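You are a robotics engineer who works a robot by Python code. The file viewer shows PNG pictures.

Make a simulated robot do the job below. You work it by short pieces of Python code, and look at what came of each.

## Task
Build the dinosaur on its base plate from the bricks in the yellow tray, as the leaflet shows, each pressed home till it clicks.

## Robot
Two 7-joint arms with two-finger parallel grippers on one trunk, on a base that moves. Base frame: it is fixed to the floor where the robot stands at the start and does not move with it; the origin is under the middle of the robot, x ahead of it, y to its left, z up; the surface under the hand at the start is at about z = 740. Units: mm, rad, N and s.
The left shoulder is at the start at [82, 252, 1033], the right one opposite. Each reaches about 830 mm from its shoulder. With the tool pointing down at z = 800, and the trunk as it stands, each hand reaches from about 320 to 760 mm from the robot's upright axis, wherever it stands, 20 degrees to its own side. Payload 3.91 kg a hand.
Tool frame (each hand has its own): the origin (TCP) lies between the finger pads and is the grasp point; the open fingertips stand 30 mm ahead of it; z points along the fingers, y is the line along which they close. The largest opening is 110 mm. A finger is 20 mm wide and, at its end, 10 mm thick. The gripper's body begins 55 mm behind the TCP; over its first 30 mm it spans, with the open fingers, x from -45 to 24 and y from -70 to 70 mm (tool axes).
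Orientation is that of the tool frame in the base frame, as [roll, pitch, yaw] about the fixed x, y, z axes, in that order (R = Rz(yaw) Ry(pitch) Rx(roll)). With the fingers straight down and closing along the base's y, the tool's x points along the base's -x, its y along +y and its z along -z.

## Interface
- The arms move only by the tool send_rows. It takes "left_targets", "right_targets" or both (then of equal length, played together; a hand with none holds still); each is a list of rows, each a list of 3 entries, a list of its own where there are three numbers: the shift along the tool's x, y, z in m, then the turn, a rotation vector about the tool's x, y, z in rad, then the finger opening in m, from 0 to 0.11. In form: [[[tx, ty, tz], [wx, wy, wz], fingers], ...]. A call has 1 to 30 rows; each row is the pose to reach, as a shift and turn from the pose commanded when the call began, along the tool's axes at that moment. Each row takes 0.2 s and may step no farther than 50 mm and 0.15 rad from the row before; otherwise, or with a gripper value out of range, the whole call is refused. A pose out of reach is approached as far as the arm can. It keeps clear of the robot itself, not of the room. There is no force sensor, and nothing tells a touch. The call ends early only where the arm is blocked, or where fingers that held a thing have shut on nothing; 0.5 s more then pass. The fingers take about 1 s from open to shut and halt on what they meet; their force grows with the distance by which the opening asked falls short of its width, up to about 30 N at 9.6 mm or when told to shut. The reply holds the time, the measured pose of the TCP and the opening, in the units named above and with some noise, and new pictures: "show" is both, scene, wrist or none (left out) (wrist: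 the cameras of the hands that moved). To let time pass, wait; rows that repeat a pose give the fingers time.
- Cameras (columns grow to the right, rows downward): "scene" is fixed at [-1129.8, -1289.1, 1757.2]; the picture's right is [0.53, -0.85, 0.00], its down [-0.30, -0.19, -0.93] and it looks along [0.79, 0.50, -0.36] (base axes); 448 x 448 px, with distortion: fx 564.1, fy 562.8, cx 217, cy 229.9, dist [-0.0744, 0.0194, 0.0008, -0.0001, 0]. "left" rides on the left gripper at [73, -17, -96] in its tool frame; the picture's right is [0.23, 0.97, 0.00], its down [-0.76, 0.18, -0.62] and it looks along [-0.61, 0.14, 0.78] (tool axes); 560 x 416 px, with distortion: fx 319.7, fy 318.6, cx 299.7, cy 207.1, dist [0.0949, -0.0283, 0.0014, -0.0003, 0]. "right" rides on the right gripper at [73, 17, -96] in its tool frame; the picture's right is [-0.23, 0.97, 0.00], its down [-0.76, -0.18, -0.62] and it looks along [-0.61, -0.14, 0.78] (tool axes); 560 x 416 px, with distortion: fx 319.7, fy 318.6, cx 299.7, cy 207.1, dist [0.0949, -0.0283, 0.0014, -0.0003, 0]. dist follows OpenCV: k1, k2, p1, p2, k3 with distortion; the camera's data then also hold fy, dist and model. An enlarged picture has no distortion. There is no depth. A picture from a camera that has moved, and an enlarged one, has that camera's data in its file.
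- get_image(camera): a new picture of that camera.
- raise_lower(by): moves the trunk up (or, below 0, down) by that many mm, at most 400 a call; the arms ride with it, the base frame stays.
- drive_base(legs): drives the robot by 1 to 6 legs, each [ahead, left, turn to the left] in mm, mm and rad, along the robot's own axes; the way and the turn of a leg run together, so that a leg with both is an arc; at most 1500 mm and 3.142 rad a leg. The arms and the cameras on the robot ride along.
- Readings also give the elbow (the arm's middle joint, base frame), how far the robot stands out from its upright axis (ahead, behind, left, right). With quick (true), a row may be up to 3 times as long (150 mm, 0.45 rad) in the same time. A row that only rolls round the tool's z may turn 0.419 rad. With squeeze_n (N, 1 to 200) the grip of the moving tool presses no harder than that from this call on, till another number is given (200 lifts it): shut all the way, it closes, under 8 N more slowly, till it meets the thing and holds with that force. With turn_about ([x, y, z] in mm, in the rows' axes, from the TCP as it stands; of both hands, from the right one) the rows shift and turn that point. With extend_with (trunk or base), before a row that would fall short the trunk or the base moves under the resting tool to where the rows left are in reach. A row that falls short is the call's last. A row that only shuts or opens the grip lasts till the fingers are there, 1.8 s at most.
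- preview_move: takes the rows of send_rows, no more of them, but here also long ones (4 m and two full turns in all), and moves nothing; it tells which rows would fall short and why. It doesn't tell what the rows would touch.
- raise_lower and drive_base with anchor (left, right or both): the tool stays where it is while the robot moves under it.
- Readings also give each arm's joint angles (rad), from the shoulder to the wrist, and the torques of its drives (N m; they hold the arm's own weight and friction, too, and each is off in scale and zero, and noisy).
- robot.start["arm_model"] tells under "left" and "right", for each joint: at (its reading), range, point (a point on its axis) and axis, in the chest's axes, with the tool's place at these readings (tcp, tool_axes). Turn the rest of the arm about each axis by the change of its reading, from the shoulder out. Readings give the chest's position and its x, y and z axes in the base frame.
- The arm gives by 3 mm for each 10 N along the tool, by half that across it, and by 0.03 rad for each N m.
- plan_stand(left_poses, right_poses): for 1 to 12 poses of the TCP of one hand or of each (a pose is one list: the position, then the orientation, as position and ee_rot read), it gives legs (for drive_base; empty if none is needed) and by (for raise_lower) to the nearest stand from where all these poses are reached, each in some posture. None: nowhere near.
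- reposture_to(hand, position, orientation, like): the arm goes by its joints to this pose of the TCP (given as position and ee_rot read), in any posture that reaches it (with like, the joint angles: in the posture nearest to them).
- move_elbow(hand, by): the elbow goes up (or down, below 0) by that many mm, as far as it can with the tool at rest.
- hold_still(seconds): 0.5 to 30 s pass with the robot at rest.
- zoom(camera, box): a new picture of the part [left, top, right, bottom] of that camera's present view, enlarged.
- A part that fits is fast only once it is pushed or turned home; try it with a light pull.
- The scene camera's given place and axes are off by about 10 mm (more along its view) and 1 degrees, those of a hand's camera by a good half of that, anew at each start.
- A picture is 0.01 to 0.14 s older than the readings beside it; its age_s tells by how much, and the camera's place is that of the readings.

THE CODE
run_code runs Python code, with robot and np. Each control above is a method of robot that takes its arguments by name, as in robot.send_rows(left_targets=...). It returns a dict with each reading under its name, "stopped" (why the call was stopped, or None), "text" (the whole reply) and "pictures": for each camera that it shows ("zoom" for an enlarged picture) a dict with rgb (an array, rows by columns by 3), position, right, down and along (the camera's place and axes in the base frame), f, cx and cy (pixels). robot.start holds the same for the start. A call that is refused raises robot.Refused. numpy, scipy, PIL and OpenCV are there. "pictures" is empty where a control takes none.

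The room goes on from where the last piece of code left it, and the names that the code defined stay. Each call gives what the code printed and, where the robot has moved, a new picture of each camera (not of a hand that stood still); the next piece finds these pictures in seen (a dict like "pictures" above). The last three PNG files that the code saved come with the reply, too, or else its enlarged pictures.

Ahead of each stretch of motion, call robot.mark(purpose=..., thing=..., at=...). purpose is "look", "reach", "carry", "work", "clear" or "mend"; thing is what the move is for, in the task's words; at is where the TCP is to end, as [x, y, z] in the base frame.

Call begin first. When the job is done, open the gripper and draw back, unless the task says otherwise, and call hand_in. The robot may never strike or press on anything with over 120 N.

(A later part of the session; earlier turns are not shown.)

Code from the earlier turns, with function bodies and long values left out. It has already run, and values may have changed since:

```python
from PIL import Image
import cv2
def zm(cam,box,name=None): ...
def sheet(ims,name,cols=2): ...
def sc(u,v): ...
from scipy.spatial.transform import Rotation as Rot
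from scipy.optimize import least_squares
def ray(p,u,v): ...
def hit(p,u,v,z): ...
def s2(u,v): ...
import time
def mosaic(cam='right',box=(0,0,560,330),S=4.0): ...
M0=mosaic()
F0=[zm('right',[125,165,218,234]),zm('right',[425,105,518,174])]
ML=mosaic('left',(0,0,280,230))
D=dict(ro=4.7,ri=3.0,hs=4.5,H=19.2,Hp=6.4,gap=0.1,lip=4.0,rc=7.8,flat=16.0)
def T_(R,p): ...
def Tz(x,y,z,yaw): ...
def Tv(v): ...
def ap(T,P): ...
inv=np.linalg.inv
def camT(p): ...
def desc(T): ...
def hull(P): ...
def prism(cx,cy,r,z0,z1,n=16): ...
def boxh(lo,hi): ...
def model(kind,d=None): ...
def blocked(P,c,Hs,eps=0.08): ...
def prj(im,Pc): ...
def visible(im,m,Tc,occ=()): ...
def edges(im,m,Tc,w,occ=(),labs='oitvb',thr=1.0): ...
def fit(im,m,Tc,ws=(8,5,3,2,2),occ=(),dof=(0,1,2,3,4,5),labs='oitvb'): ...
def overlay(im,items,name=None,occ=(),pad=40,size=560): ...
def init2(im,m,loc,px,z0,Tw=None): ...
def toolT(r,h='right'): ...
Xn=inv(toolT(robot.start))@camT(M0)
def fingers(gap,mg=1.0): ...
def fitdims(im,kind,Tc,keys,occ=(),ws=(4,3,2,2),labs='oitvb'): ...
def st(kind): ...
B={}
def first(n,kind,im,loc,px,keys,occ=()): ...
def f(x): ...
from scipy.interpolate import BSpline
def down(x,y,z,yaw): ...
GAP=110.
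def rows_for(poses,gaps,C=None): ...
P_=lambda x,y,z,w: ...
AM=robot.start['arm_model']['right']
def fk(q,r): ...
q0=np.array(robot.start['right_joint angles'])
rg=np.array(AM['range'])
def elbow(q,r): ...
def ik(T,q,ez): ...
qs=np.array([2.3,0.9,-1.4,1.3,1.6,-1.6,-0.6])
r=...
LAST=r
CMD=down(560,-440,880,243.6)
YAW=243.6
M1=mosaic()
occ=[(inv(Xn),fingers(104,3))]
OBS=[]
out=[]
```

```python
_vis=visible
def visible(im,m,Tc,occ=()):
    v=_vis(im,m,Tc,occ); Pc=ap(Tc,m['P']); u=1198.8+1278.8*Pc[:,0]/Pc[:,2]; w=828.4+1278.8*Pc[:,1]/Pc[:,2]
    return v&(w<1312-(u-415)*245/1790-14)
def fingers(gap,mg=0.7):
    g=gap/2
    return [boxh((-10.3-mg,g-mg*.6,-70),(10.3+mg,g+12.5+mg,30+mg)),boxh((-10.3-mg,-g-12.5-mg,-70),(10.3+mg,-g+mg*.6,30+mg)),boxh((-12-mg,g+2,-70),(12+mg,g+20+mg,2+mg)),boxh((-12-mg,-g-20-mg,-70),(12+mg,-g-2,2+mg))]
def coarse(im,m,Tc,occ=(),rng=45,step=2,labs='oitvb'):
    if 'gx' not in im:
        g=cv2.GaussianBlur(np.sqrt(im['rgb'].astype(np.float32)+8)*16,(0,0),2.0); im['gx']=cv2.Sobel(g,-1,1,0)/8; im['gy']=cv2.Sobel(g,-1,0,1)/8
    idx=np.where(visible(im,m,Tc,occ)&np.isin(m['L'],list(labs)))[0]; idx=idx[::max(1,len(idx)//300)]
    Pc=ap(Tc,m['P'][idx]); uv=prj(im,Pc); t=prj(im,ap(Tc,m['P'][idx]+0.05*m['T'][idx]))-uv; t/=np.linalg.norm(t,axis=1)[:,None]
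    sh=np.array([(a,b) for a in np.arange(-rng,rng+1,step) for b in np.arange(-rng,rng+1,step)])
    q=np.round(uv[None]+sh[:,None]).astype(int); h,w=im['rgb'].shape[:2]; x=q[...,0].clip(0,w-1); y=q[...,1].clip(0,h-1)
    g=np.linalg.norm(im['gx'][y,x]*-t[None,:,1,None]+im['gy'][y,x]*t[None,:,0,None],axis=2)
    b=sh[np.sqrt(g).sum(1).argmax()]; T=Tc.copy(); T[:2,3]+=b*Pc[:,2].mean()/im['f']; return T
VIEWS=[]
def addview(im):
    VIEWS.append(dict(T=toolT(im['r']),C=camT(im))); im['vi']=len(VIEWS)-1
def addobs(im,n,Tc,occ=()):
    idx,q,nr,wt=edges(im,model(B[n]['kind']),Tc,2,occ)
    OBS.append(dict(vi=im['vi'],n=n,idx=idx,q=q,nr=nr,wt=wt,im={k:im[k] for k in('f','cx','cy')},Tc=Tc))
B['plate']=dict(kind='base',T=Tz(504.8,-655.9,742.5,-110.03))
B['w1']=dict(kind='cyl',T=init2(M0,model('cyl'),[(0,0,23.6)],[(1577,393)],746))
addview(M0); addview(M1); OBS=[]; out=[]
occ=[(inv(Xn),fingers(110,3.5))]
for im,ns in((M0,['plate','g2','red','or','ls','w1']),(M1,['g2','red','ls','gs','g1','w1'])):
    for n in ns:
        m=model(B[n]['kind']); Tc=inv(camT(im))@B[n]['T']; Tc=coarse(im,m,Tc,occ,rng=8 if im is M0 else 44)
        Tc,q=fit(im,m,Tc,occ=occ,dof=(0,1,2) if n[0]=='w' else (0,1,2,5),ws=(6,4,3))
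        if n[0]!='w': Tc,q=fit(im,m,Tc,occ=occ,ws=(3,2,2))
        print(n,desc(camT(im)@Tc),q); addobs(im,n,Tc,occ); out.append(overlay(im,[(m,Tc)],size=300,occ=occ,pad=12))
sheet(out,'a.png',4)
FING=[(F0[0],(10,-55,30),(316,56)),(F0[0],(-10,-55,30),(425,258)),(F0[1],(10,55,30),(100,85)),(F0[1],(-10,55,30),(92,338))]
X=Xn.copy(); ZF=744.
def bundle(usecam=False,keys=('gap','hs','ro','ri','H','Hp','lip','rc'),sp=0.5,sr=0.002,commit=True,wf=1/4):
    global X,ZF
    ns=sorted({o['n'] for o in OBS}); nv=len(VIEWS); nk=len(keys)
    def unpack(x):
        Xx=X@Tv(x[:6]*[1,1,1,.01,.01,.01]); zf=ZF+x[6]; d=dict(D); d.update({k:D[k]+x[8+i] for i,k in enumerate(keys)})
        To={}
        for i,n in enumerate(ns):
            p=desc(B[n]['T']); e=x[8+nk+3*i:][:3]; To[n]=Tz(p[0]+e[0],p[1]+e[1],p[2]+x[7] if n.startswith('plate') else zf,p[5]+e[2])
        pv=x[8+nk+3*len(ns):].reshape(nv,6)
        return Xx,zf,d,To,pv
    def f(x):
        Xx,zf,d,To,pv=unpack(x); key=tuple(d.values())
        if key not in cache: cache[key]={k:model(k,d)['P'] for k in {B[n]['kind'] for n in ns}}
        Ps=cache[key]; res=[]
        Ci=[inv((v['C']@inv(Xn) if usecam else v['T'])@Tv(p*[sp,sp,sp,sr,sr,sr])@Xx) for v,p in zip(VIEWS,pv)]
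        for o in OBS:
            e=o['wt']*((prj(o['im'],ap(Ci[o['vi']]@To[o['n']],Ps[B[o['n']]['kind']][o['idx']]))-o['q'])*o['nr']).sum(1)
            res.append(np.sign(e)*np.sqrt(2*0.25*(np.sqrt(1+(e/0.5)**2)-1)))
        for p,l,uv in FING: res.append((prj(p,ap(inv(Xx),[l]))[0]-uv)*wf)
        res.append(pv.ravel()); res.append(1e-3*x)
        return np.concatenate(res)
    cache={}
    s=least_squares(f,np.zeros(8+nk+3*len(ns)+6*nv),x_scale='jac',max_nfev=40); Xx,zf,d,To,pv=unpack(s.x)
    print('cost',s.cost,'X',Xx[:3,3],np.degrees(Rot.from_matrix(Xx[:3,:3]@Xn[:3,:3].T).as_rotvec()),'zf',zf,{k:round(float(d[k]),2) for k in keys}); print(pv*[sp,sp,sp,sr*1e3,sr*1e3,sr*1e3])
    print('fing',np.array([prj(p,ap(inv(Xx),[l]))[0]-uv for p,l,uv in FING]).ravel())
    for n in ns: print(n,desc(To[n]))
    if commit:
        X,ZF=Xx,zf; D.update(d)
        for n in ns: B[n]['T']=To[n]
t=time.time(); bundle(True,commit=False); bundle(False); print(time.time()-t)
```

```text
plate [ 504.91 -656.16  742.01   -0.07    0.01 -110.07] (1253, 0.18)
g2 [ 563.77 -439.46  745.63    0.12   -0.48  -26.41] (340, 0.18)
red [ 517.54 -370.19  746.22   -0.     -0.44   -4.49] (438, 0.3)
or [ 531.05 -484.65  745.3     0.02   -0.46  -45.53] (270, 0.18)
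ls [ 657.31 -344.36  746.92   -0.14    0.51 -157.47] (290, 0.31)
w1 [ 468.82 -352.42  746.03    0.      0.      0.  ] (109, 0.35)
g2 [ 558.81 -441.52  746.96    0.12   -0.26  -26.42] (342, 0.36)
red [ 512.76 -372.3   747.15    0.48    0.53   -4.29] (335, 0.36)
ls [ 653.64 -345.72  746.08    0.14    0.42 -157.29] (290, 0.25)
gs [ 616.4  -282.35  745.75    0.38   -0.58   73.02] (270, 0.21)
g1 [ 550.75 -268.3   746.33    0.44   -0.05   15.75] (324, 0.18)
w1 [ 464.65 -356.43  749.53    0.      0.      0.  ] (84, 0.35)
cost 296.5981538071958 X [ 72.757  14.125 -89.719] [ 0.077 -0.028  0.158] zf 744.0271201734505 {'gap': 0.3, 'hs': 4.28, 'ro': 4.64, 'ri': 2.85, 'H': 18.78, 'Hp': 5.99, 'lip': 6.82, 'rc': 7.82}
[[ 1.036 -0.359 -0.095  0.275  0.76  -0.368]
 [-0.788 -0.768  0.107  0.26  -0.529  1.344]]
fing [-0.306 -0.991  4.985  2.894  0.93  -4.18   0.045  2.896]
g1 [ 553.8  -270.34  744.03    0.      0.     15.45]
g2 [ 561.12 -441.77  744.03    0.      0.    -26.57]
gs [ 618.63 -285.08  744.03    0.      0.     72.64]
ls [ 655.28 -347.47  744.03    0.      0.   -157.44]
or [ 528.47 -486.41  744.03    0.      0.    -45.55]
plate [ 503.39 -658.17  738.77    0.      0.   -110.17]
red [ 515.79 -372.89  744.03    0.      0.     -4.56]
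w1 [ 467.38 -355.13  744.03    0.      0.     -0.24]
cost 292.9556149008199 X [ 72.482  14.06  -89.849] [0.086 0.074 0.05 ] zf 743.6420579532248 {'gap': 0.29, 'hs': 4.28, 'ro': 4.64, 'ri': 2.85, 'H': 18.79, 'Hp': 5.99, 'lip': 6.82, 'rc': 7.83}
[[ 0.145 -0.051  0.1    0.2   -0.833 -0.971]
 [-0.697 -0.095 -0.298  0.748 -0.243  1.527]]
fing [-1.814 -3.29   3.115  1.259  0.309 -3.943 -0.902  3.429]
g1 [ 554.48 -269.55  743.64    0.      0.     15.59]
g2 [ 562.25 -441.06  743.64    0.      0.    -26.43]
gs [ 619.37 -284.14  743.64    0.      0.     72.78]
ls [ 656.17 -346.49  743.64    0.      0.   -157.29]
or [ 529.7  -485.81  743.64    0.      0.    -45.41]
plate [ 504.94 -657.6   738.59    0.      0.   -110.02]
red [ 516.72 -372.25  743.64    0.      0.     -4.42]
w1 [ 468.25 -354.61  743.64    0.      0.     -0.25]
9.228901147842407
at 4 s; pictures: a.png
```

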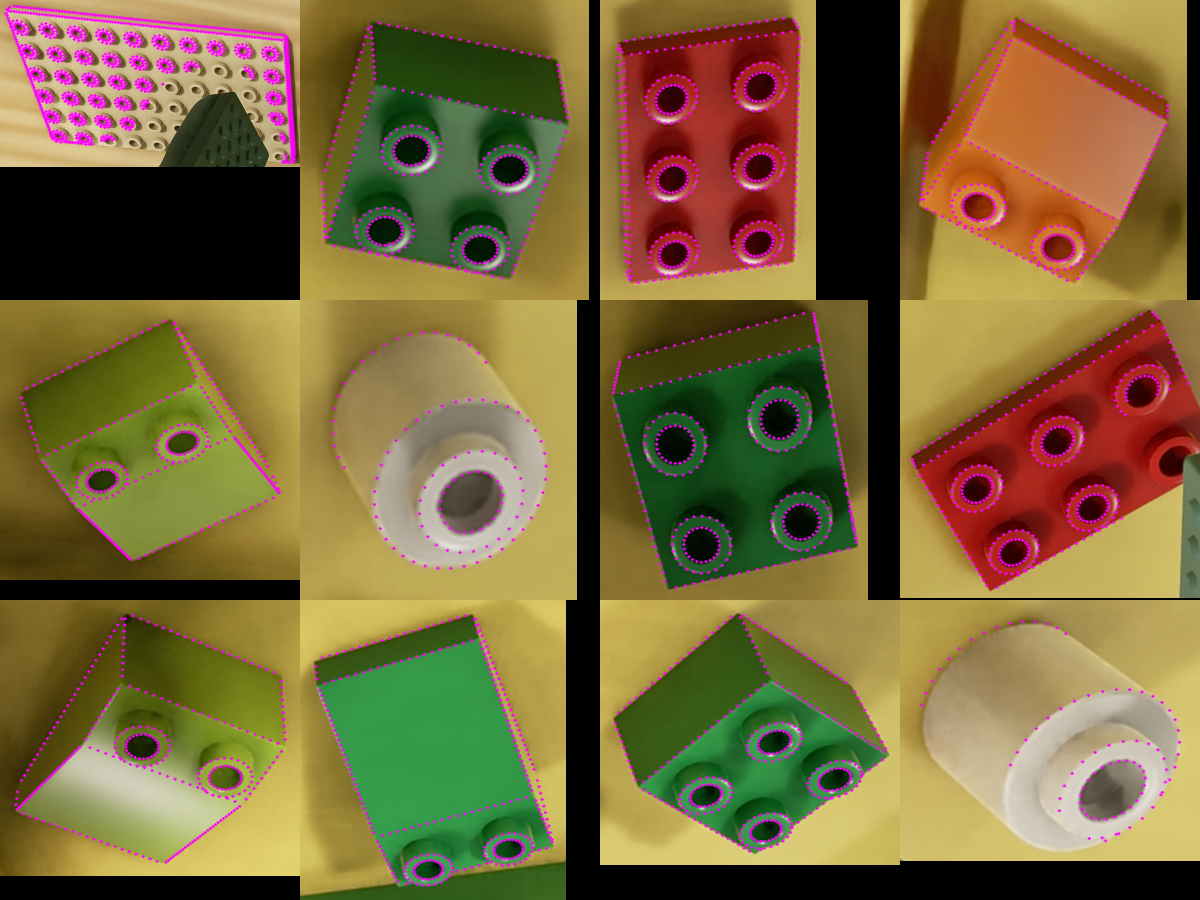

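```python
LOG=[]
def send(poses,gaps,**kw):
    global CMD,GAP,LAST
    r=robot.send_rows(right_targets=rows_for(poses,gaps),**kw); LAST=r
    CMD=poses[-1].copy(); GAP=gaps[-1]; d=inv(CMD)@toolT(r); LOG.append((CMD.copy(),r))
    print('t',r['clock'],'pos',r['right_position'],'err(tool)',d[:3,3].round(2),(Rot.from_matrix(d[:3,:3]).as_rotvec()*1e3).round(1),'gap',r['right_finger_gap'],'tq',r['right_joint torques'])
    if r['stopped'] or 'short' in r['text']: print('!!',r['stopped'],r['text'])
    return r
def path(ctrl,yaw=None,gap=None,vmax=42,wmax=0.135,yr=(0,1),gr=(0,0.7),nmin=3):
    """smooth path from CMD through control points; yaw in degrees, unwrapped"""
    c=np.vstack([CMD[:3,3],np.array(ctrl,float)]); k=min(2,len(c)-1)
    kn=np.r_[[0]*k,np.linspace(0,1,len(c)-k+1),[1]*k]; pts=BSpline(kn,c,k)(np.linspace(0,1,400))
    L=np.r_[0,np.cumsum(np.linalg.norm(np.diff(pts,axis=0),axis=1))]; yaw=YAW if yaw is None else yaw; gap=GAP if gap is None else gap
    tilt0=Rot.from_matrix(down(0,0,0,YAW)[:3,:3].T@CMD[:3,:3]).as_rotvec()
    def ease(t,a=0.3):
        t=np.clip(t,0,1); v=1/(1-a); return np.where(t<a,v*t*t/(2*a),np.where(t>1-a,1-v*(1-t)**2/(2*a),v*(t-a/2)))
    for n in range(nmin,80):
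        t=np.arange(n+1)/n; s=ease(t)*L[-1]; fy=ease((t-yr[0])/(yr[1]-yr[0]),0.12); w=YAW+(yaw-YAW)*fy
        if np.diff(s).max()<=vmax and np.radians(np.abs(np.diff(w)).max())<=wmax: break
    p=np.c_[[np.interp(s,L+np.arange(400)*1e-12,pts[:,i]) for i in range(3)]].T; g=GAP+(gap-GAP)*np.clip((t-gr[0])/(gr[1]-gr[0]),0,1)
    gq=[GAP]
    for v in g[1:]: gq.append(gap if abs(v-gap)<3.5 and v!=GAP else (v if abs(v-gq[-1])>=3.5 else gq[-1]))
    return [down(*p[i],w[i])@Tv(np.r_[0,0,0,tilt0*(1-fy[i])]) for i in range(1,n+1)],gq[1:],yaw
def go(ctrl,yaw=None,gap=None,check=False,kw={},**k):
    global YAW
    poses,gaps,yaw=path(ctrl,yaw,gap,**k); assert len(poses)<=30,len(poses)
    if check:
        t=robot.preview_move(right_targets=rows_for(poses,gaps))['text']; assert 'every row is in reach' in t,t
    r=send(poses,gaps,**kw); YAW=yaw; return r
def distort(Pc):
    x,y=Pc[:,0]/Pc[:,2],Pc[:,1]/Pc[:,2]; r2=x*x+y*y; k=1+0.0949*r2-0.0283*r2*r2; return np.c_[299.7+319.7*x*k,207.1+318.6*y*k]
def shot(box=(0,0,560,330),S=4.0):
    im=mosaic('right',box,S); im['r']=LAST; im['Tw']=toolT(LAST)@X; im['cmd']=CMD.copy(); im['occ']=[(inv(X),fingers(LAST['right_finger_gap']))]; return im
def locate(im,n,rng=20,occ=(),add=False):
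    m=model(B[n]['kind']); occ=list(occ)+im['occ']; Tc=coarse(im,m,inv(im['Tw'])@B[n]['T'],occ,rng=rng); cyl=B[n]['kind']=='cyl'
    Tc,q=fit(im,m,Tc,occ=occ,dof=(0,1,2) if cyl else (0,1,2,5),ws=(8,6,4,3,2))
    if not cyl: Tc,q=fit(im,m,Tc,occ=occ,ws=(3,2,2))
    print(n,'world',desc(im['Tw']@Tc),'tool',desc(FL@X@Tc),q)
    if add:
        if 'vi' not in im: addview(im)
        addobs(im,n,Tc,occ)
    return Tc
FL=np.diag([1.,-1,-1,1])
r=go([(562.2,-441,830),(562.2,-441,780.6)],243.57,48,vmax=25)
M2=shot(); Tc=locate(M2,'g2',add=True); overlay(M2,[(model('b22'),Tc)],'a.png',M2['occ'],pad=150,size=900)
print(inv(toolT(r))@camT(M2))
```

```text
t 5.9 pos [562.5, -442.1, 781.7] err(tool) [ 0.85 -0.76 -1.1 ] [-4.6 -0.   1.9] gap 48.2 tq [22.68, -0.56, 9.04, -0.86, -0.01, -0.07, 0.05]
g2 world [ 562.24 -442.41  743.69    0.12    0.29  -26.3 ] tool [  0.39   0.08 -38.01   0.12   0.03  90.24] (298, 0.37)
[[ -0.226  -0.761  -0.608  72.888]
 [  0.974  -0.175  -0.142  19.027]
 [  0.002  -0.624   0.781 -94.714]
 [  0.      0.      0.      1.   ]]
at 6 s; pictures: scene, right, a.png
```

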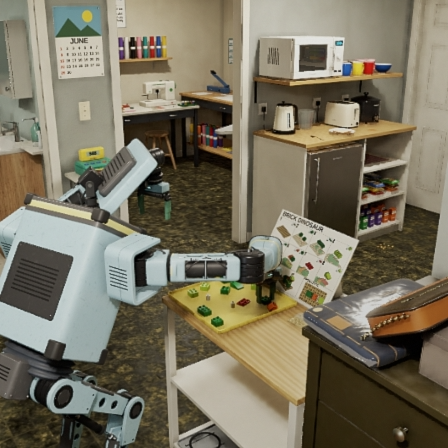

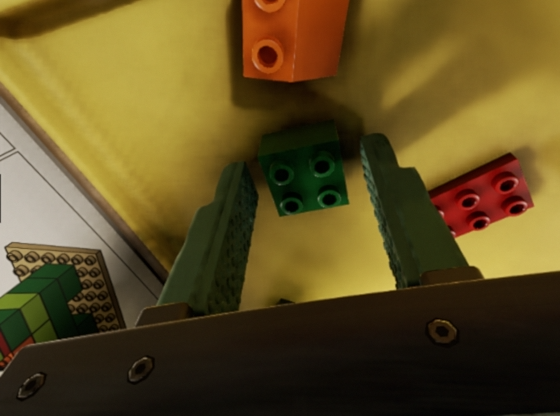

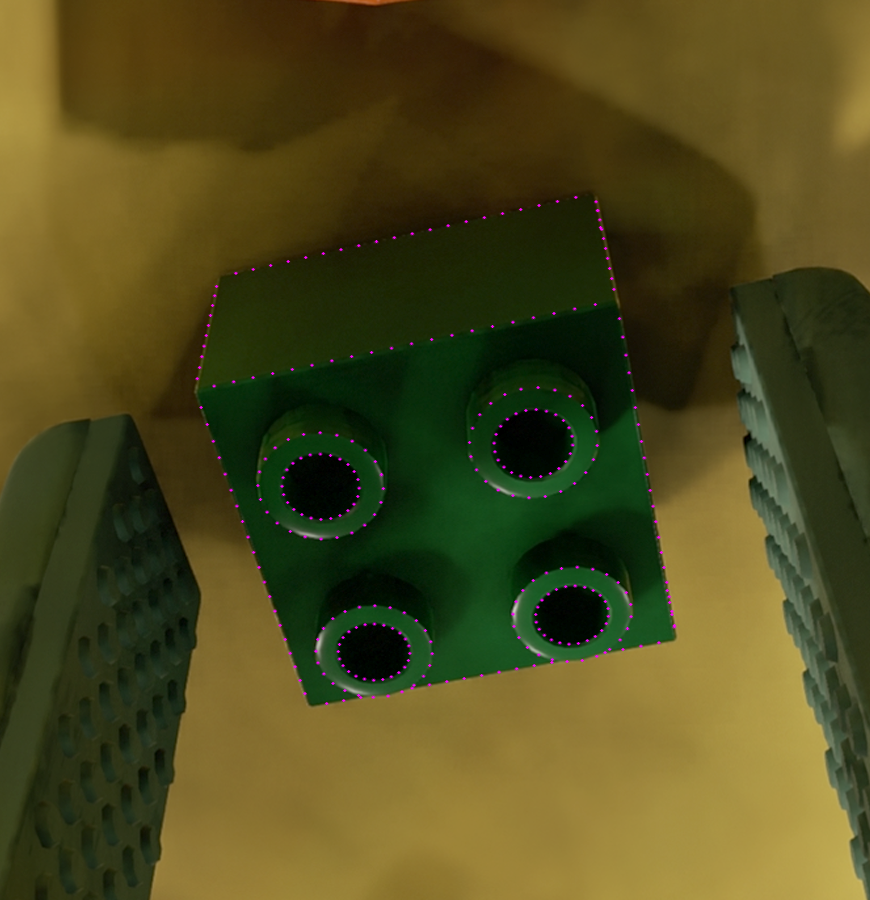

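```python
def grip(g=0,**kw): return send([CMD.copy()],[g],**kw)
def PW(x,y,z=0): return ap(B['plate']['T'],[x,y,z])
r=grip(0)
tg=PW(-16,0,D['Hp']); print(tg)
robot.mark(purpose='carry',thing='green 2x2 brick (hind leg)',at=[tg[0],tg[1],tg[2]+38])
r=go([(562,-441,845),(tg[0],tg[1],845),(tg[0],tg[1],tg[2]+38+10)],249.98,vmax=35)
M3=shot(); Image.fromarray(cv2.resize(M3['rgb'],None,fx=.6,fy=.6,interpolation=cv2.INTER_AREA)).save('a.png')
HC=Tc
```

```text
t 6.7 pos [562.6, -441.9, 781.7] err(tool) [ 0.63 -0.76 -1.1 ] [-2.6 -0.   1.9] gap 30.5 tq [22.99, -0.3, 9.0, -1.03, 0.06, -0.16, 0.02]
[ 510.422 -642.563  744.577]
t 9.3 pos [510.0, -642.0, 792.7] err(tool) [-0.38  0.59 -0.12] [-0.6  2.   1.8] gap 30.5 tq [18.67, -0.93, 8.09, -1.39, 0.05, -0.06, 0.05]
at 9 s; pictures: scene, right, a.png
```

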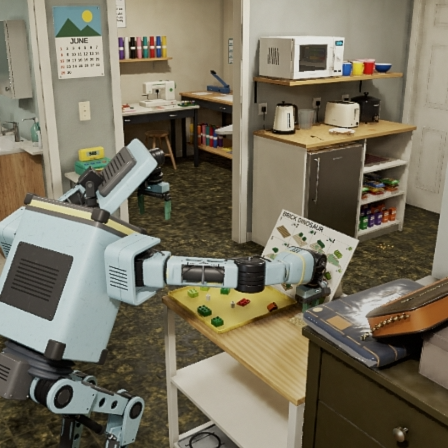

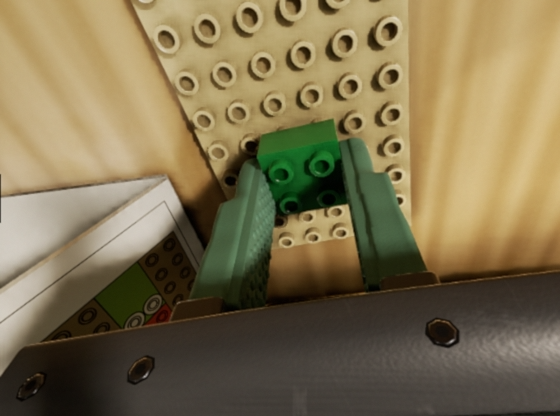

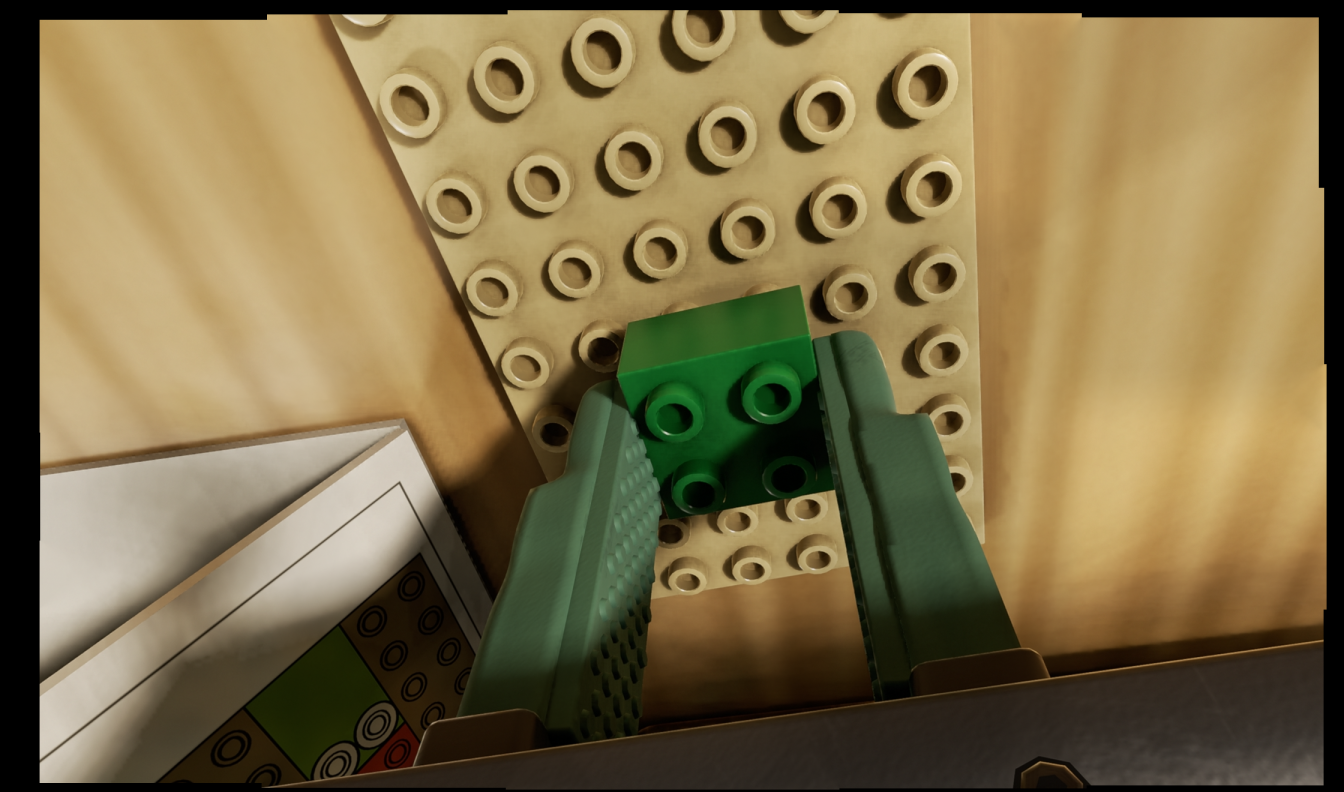

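```python
HB,HP=19.2,6.4
PLACED=[]   # (name, kind, T in plate frame)
def grow(Hs,mg): return [np.c_[h[:,:3],h[:,3]-mg] for h in Hs]
def struct():
    m=model('base'); o=dict(P=[m['P']],T=[m['T']],L=[m['L']],H=list(m['H']))
    for n,k,T in PLACED:
        b=model(k); o['P'].append(ap(T,b['P'])); o['T'].append(b['T']@T[:3,:3].T); o['L'].append(np.where(b['L']=='b','x',b['L'])); o['H']+=[h@inv(T) for h in b['H']]
    return dict(P=np.vstack(o['P']),T=np.vstack(o['T']),L=np.concatenate(o['L']),H=o['H'])
def measure(im,kind,hc,name='a.png',rng=16,hrng=10):
    """held brick and structure in the camera; returns both"""
    m=model(kind); cyl=kind=='cyl'
    hc=coarse(im,m,hc,im['occ'],rng=hrng)
    hc,q=fit(im,m,hc,occ=im['occ'],dof=(0,1,2) if cyl else (0,1,2,5),ws=(6,4,3))
    hc,q=fit(im,m,hc,occ=im['occ'],dof=(0,1,2) if cyl else range(6),ws=(4,3,2,2))
    s=struct(); occ=im['occ']+[(hc,grow(m['H'],0.7))]
    pc=coarse(im,s,inv(im['Tw'])@B['plate']['T'],occ,rng=rng)
    pc,q2=fit(im,s,pc,occ=occ,ws=(8,6,4,3,2,2))
    print('held(tool)',desc(FL@X@hc),q,'| plate(world)',desc(im['Tw']@pc),q2); print('   brick in plate frame',desc(inv(pc)@hc))
    if name:
        o=im['rgb'].copy()
        for mm,T,oc,col in((m,hc,im['occ'],(255,0,255)),(s,pc,occ,(0,0,255))):
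            for u,v in prj(im,ap(T,mm['P'][visible(im,mm,T,oc)])): cv2.circle(o,(int(u*16),int(v*16)),20,col,-1,cv2.LINE_AA,4)
        x0=int(im['cx']-560); Image.fromarray(o[:1150,max(0,x0):x0+1100]).save(name)
    return hc,pc
HC=HC@Tz(0,0,0,-90)
HC,PC=measure(M3,'b22',HC)
addview(M3); addobs(M3,'plate',PC,M3['occ']+[(HC,grow(model('b22')['H'],0.7))])
for n in('or','red'): locate(M2,n,add=True)
bundle()
```

```text
held(tool) [  0.66   0.3  -37.96   0.1    0.12   0.04] (267, 0.31) | plate(world) [ 503.72 -658.19  738.91   -0.1    -0.05 -109.98] (735, 0.43)
   brick in plate frame [-16.61   0.62  15.85   0.17   0.06  -0.1 ]
or world [ 529.61 -487.36  744.83   -0.01   -0.18  -45.4 ] tool [ 55.18  -9.03 -36.91   0.07  -0.43  71.14] (124, 0.32)
red world [ 516.75 -373.1   743.38    0.32    0.3    -4.38] tool [-41.29 -71.59 -38.65   0.22   0.06 112.16] (184, 0.32)
cost 461.63884717989254 X [ 72.551  14.58  -89.705] [0.18  0.032 0.267] zf 743.3393690906851 {'gap': 0.25, 'hs': 4.22, 'ro': 4.63, 'ri': 2.89, 'H': 18.82, 'Hp': 5.99, 'lip': 6.82, 'rc': 7.83}
[[ 0.394 -0.252  0.043 -1.221 -0.365 -0.843]
 [ 0.102 -0.436 -0.273 -0.59   0.038  1.812]
 [-0.396  0.393  0.086  2.177 -0.641 -0.397]
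 [-0.096 -0.203  0.141 -0.415  1.023  0.756]]
fing [-1.292 -0.425  4.393  3.383 -0.107 -5.061 -0.26   2.513]
g1 [ 555.12 -270.08  743.34    0.      0.     15.35]
g2 [ 562.2  -441.85  743.34    0.      0.    -26.61]
gs [ 620.05 -284.93  743.34    0.      0.     72.57]
ls [ 656.62 -347.53  743.34    0.      0.   -157.52]
or [ 529.47 -486.48  743.34    0.      0.    -45.63]
plate [ 503.85 -658.17  738.64    0.      0.   -110.24]
red [ 516.91 -372.77  743.34    0.      0.     -4.62]
w1 [ 468.44 -354.94  743.34    0.      0.     -0.41]
at 9 s; pictures: a.png
```

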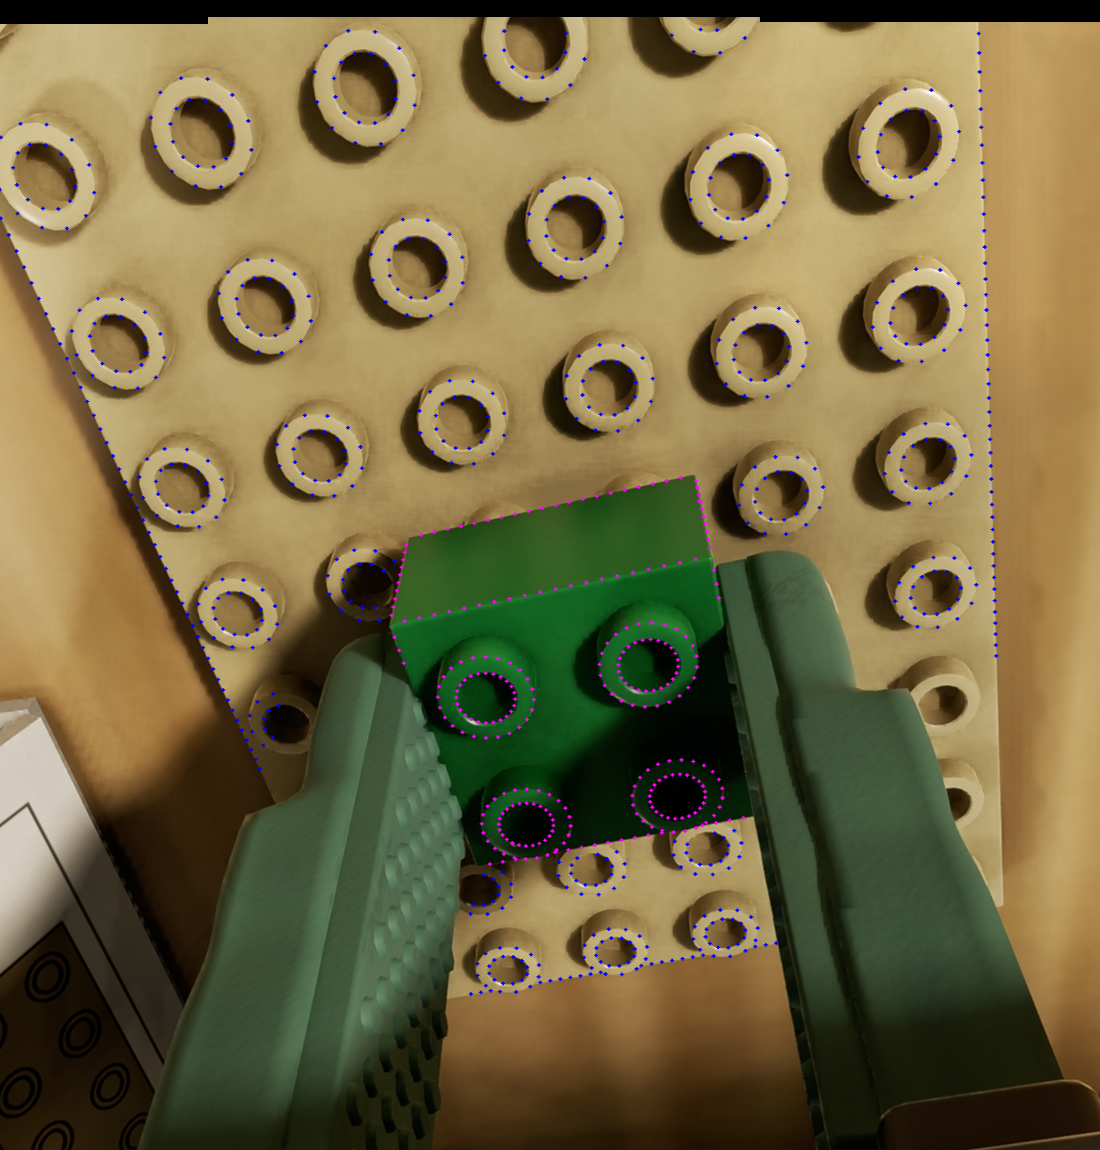

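```python
BOX=(150,0,440,270)
def nudge(dx,dy,dz,dyaw=0,n=2,gap=None,**kw):
    """shift in plate axes; sideways part first"""
    global YAW
    Rp=B['plate']['T'][:3,:3]; poses=[]
    for i in range(1,n+1):
        T=CMD.copy(); T[:3,3]+=Rp@[dx,dy,dz*i/n]; T[:3,:3]=Rot.from_euler('z',dyaw,degrees=True).as_matrix()@T[:3,:3]; poses.append(T)
    YAW+=dyaw
    return send(poses,[GAP if gap is None else gap]*n,**kw)
nudge(0.6,-0.6,-5.0)
M=shot(BOX); HC,PC=measure(M,'b22',HC)
```

```text
t 10.0 pos [509.2, -642.0, 786.8] err(tool) [-0.71  0.74  0.78] [-0.6  2.   1.8] gap 30.5 tq [18.62, 0.17, 7.9, -1.28, 0.07, -0.09, 0.02]
held(tool) [  0.55   0.34 -38.29   0.28   0.07  -0.23] (269, 0.23) | plate(world) [ 503.77 -657.46  737.67    0.      0.03 -110.18] (721, 0.3)
   brick in plate frame [-15.76   0.08  10.83   0.24  -0.07  -0.17]
at 10 s; pictures: scene, right, a.png
```

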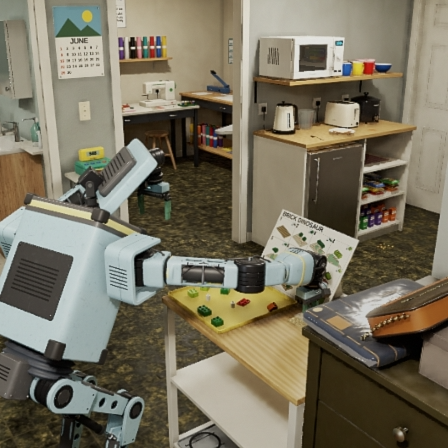

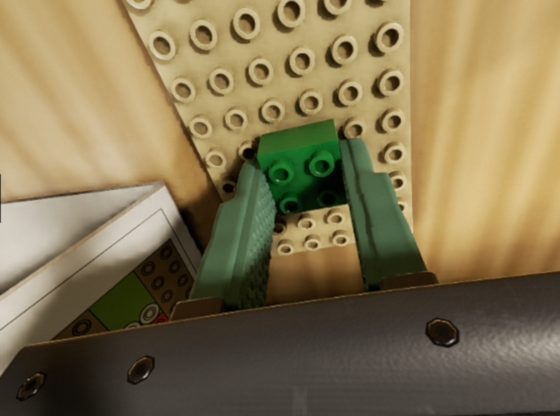

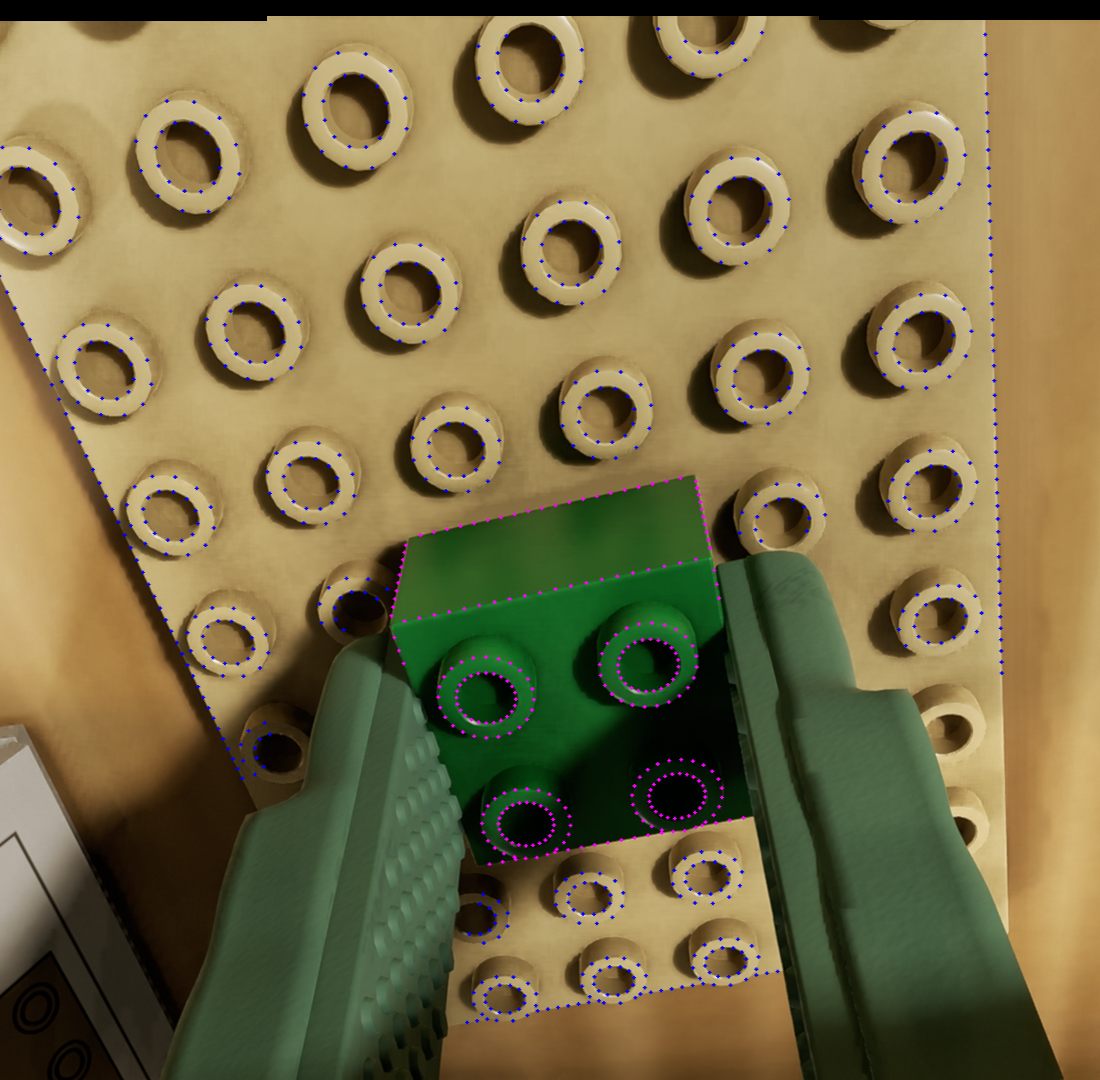

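```python
robot.mark(purpose='work',thing='green 2x2 brick (hind leg): press home',at=(CMD[:3,3]-[0,0,4.5]).tolist())
nudge(0,0,-10.5,n=4)
M=shot(BOX); HC,PC=measure(M,'b22',HC)
```

```text
t 11.1 pos [508.8, -641.4, 782.5] err(tool) [-1.14  1.32 -5.42] [-0.6  1.   1.8] gap 30.5 tq [11.65, -0.69, 4.8, -1.28, -0.01, 0.32, -0.01]
held(tool) [  0.56   0.33 -38.28   0.25   0.05  -0.23] (269, 0.24) | plate(world) [ 503.2  -657.1   738.03   -0.01   -0.01 -110.15] (696, 0.29)
   brick in plate frame [-16.07   0.15   6.2    0.23   0.    -0.2 ]
at 11 s; pictures: scene, right, a.png
```

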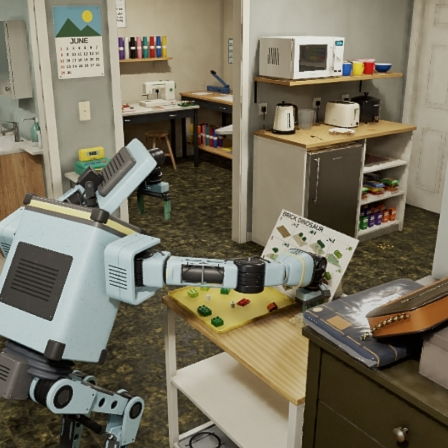

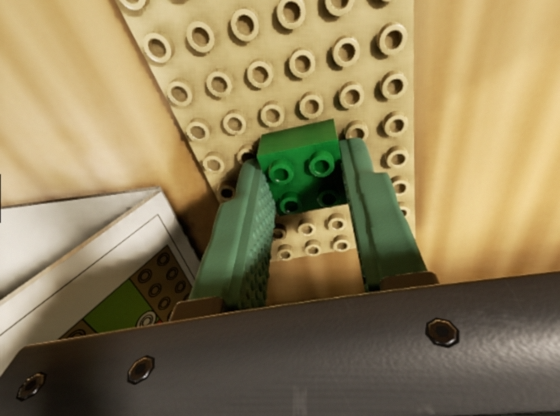

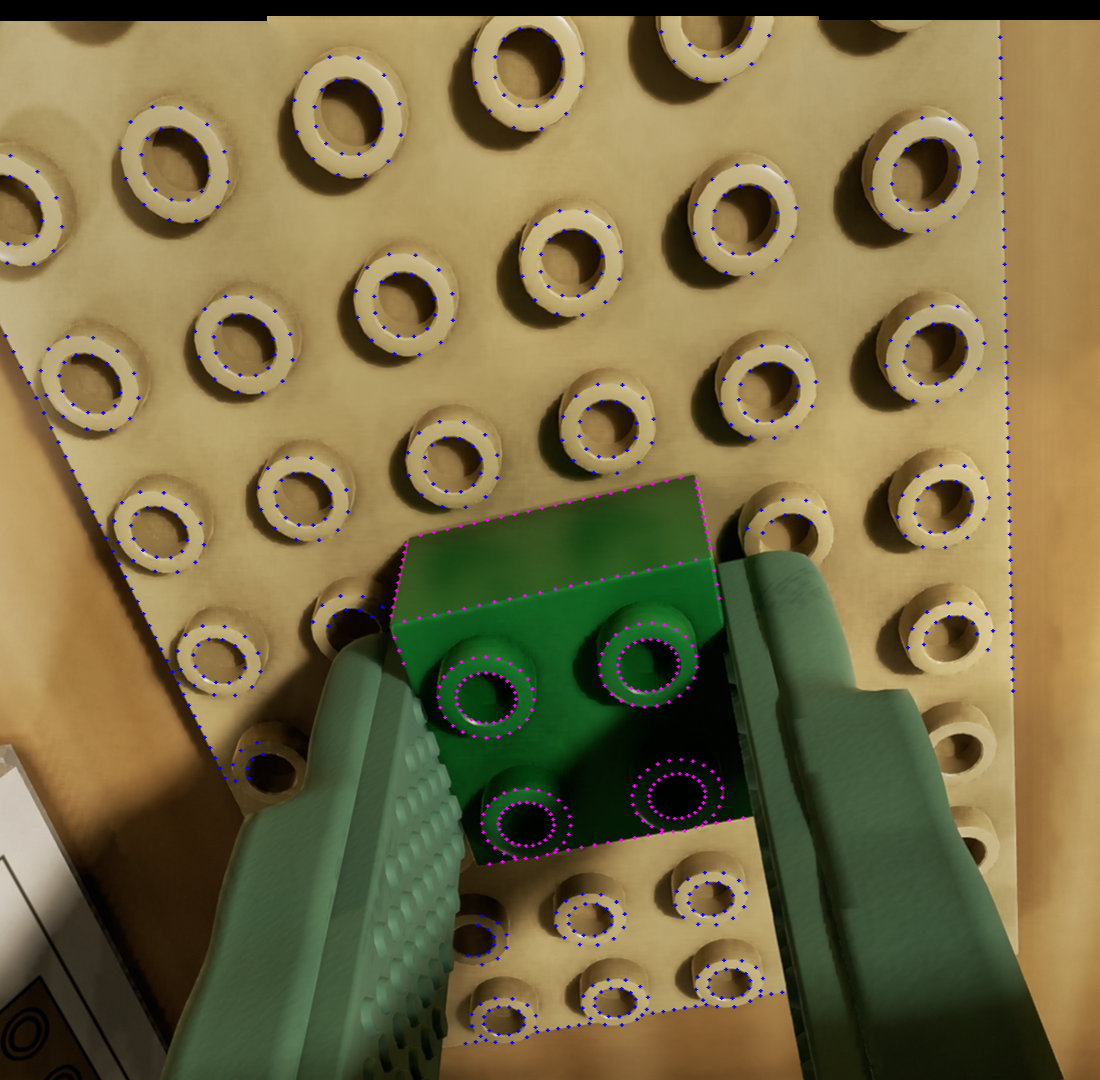

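```python
robot.mark(purpose='work',thing='green 2x2 brick (hind leg): light pull to check',at=(CMD[:3,3]+[0,0,5.9]).tolist())
nudge(0,0,7.4,n=2)
M=shot(BOX); HC,PC=measure(M,'b22',HC,name=None)
```

```text
t 12.0 pos [509.5, -643.1, 782.3] err(tool) [0.22 0.08 2.18] [-0.6  2.   1.8] gap 30.5 tq [19.78, 0.08, 7.97, -1.06, -0.06, -0.25, 0.04]
held(tool) [  0.57   0.32 -38.27   0.21   0.04  -0.2 ] (270, 0.22) | plate(world) [ 503.9  -658.85  737.84   -0.     -0.08 -110.15] (696, 0.29)
   brick in plate frame [-16.06   0.13   6.21   0.18   0.01  -0.17]
at 12 s; pictures: scene, 172_zoom.png, 173_zoom.png, 174_zoom.png
```

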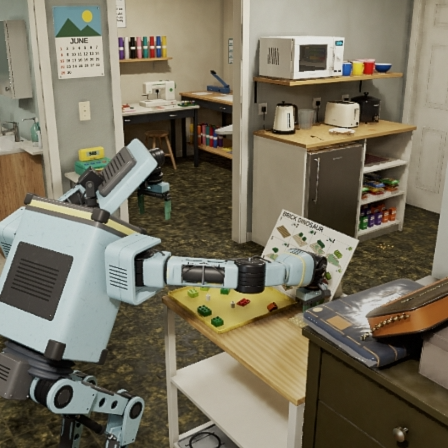

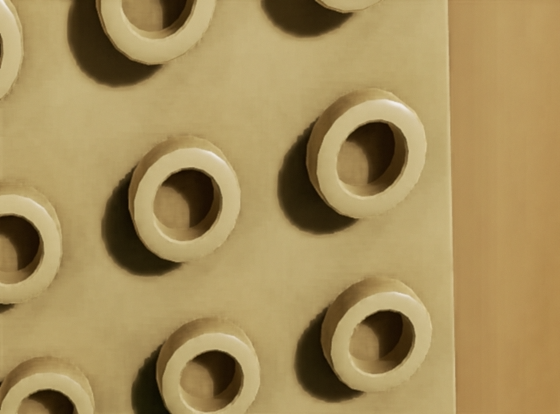

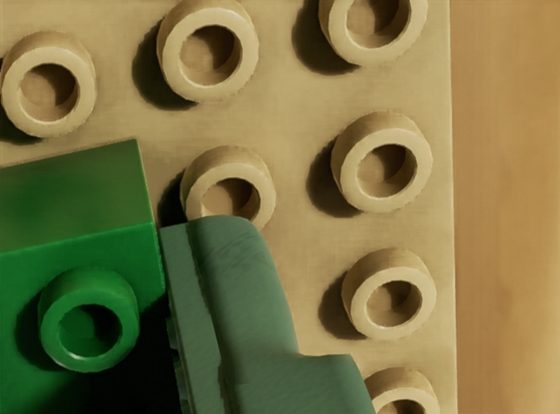

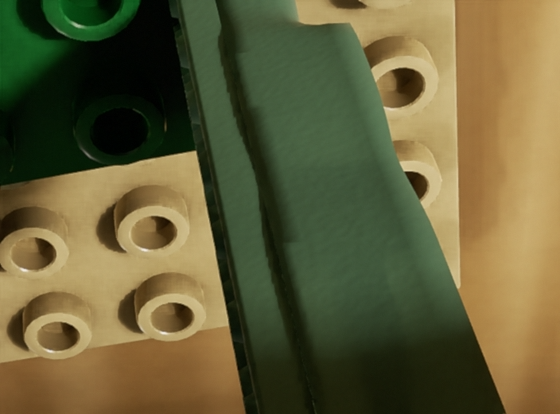

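```python
Z0=6.3
PLACED.append(('g2','b22',Tz(-16,0,Z0,0)))
for im in (M0,M1): im['Tw']=toolT(im['r'])@X; im['occ']=[(inv(X),fingers(110))]
out=[]
B['g6']=dict(kind='b26',T=init2(M1,None,[(47.75,-15.75,0),(-47.75,-15.75,0)],[(1211,1137),(1555,1093)],ZF,M1['Tw'])); print(desc(B['g6']['T']))
for im in (M0,M1): out.append(overlay(im,[(model('b26'),inv(im['Tw'])@B['g6']['T'])],occ=im['occ'],size=400))
# left picture: tie to the bricks known from the right camera
L0=dict(g1=(558.14,-276.93,729,15.65),l1=(471.34,-182.84,730.6,-27.87),l2=(541.92,-192.85,729.8,13.31),ls=(660.13,-354.69,729.2,-157.69),gs=(623.77,-291.94,728.3,72.9))
LT={}
for n,p in L0.items():
    Tc,q=fit(ML,model(B[n]['kind']),inv(camT(ML))@Tz(*p),ws=(3,2,2),dof=(0,1,2,5)); LT[n]=camT(ML)@Tc; print(n,desc(LT[n]),desc(B[n]['T']))
Tc=inv(camT(ML))@init2(ML,None,[(0,0,23.1)],[(456,105)],730); Tc,q=fit(ML,model('cyl'),Tc,dof=(0,1),ws=(3,2)); LT['w2']=camT(ML)@Tc
off=np.mean([B[n]['T'][:3,3]-LT[n][:3,3] for n in('g1','gs','ls')],0); print(off)
B['w2']=dict(kind='cyl')
for n in('l1','l2','w2'):
    p=desc(LT[n]); B[n]['T']=Tz(p[0]+off[0],p[1]+off[1],ZF,p[5]-0.1); print(n,desc(B[n]['T']))
print('w2 from right',desc(init2(M0,None,[(0,0,23.1)],[(2055,289)],ZF,M0['Tw'])))
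sheet(out,'a.png')
```

```text
[ 664.56 -234.75  743.34    0.      0.    -28.51]
g1 [ 557.18 -275.88  731.44    0.      0.     15.67] [ 555.12 -270.08  743.34    0.      0.     15.35]
l1 [ 470.78 -182.21  733.07   -0.      0.    -27.87] [ 474. -175.  745.    0.    0.  -28.]
l2 [ 541.06 -192.23  732.14   -0.      0.     13.29] [ 543. -184.  745.    0.    0.   13.]
ls [ 658.11 -352.59  732.38    0.      0.   -157.26] [ 656.62 -347.53  743.34    0.      0.   -157.52]
gs [ 622.08 -290.62  731.3     0.      0.     72.64] [ 620.05 -284.93  743.34    0.      0.     72.57]
[-1.859  5.52  11.632]
l1 [ 468.92 -176.69  743.34    0.      0.    -27.97]
l2 [ 539.2  -186.71  743.34    0.      0.     13.19]
w2 [ 470.59 -246.62  743.34    0.      0.     -0.1 ]
w2 from right [ 469.81 -245.98  743.34    0.      0.      0.  ]
at 12 s; pictures: a.png
```

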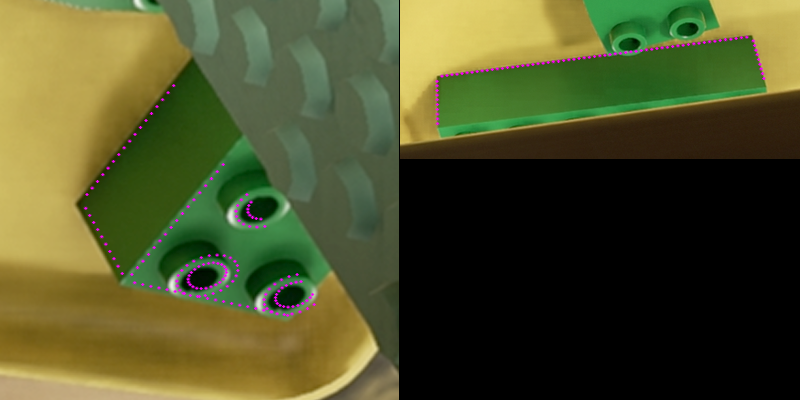

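```python
def release(thing,gap=44):
    robot.mark(purpose='clear',thing=thing,at=CMD[:3,3].tolist()); return grip(gap)
def reach(n,thing,yaw,gap=46,h=37.,dx=0.,ztop=None,zend=None,**k):
    p=ap(B[n]['T'],[dx,0,0]); z=ZF+h; c=CMD[:3,3].copy(); ztop=ztop or c[2]+65
    robot.mark(purpose='reach',thing=thing,at=[p[0],p[1],z])
    return go([(c[0],c[1],c[2]+25),(c[0],c[1],ztop),(p[0],p[1],850),(p[0],p[1],max(z+30,(zend or z)+8)),(p[0],p[1],zend or z)],yaw,gap,check=True,**{**dict(yr=(0.2,0.8),gr=(0.25,0.6)),**k})
def look(n,add=True,box=(0,0,560,330),pad=250):
    global M,HC
    M=shot(box); HC=locate(M,n,add=add); overlay(M,[(model(B[n]['kind']),HC)],'a.png',M['occ'],pad=pad,size=800)
release('green 2x2 brick (hind leg)',46)
reach('g1','green 2x2 brick (front leg)',285.35)
look('g1')
```

```text
t 12.6 pos [509.6, -643.0, 782.4] err(tool) [0.09 0.02 2.08] [-0.6  2.   1.8] gap 46.7 tq [19.76, -0.11, 7.73, -1.25, 0.03, -0.15, 0.03]
t 16.3 pos [556.0, -268.6, 778.6] err(tool) [-1.2  -1.24  1.74] [-5.6  3.   1.1] gap 46.7 tq [25.01, 0.4, 9.09, -0.86, -0.02, -0.07, -0.03]
g1 world [ 553.83 -268.68  742.34    0.23    0.3    15.67] tool [ -0.6   -1.92 -36.27   0.4   -0.02  90.39] (291, 0.2)
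at 16 s; pictures: scene, right, a.png
```

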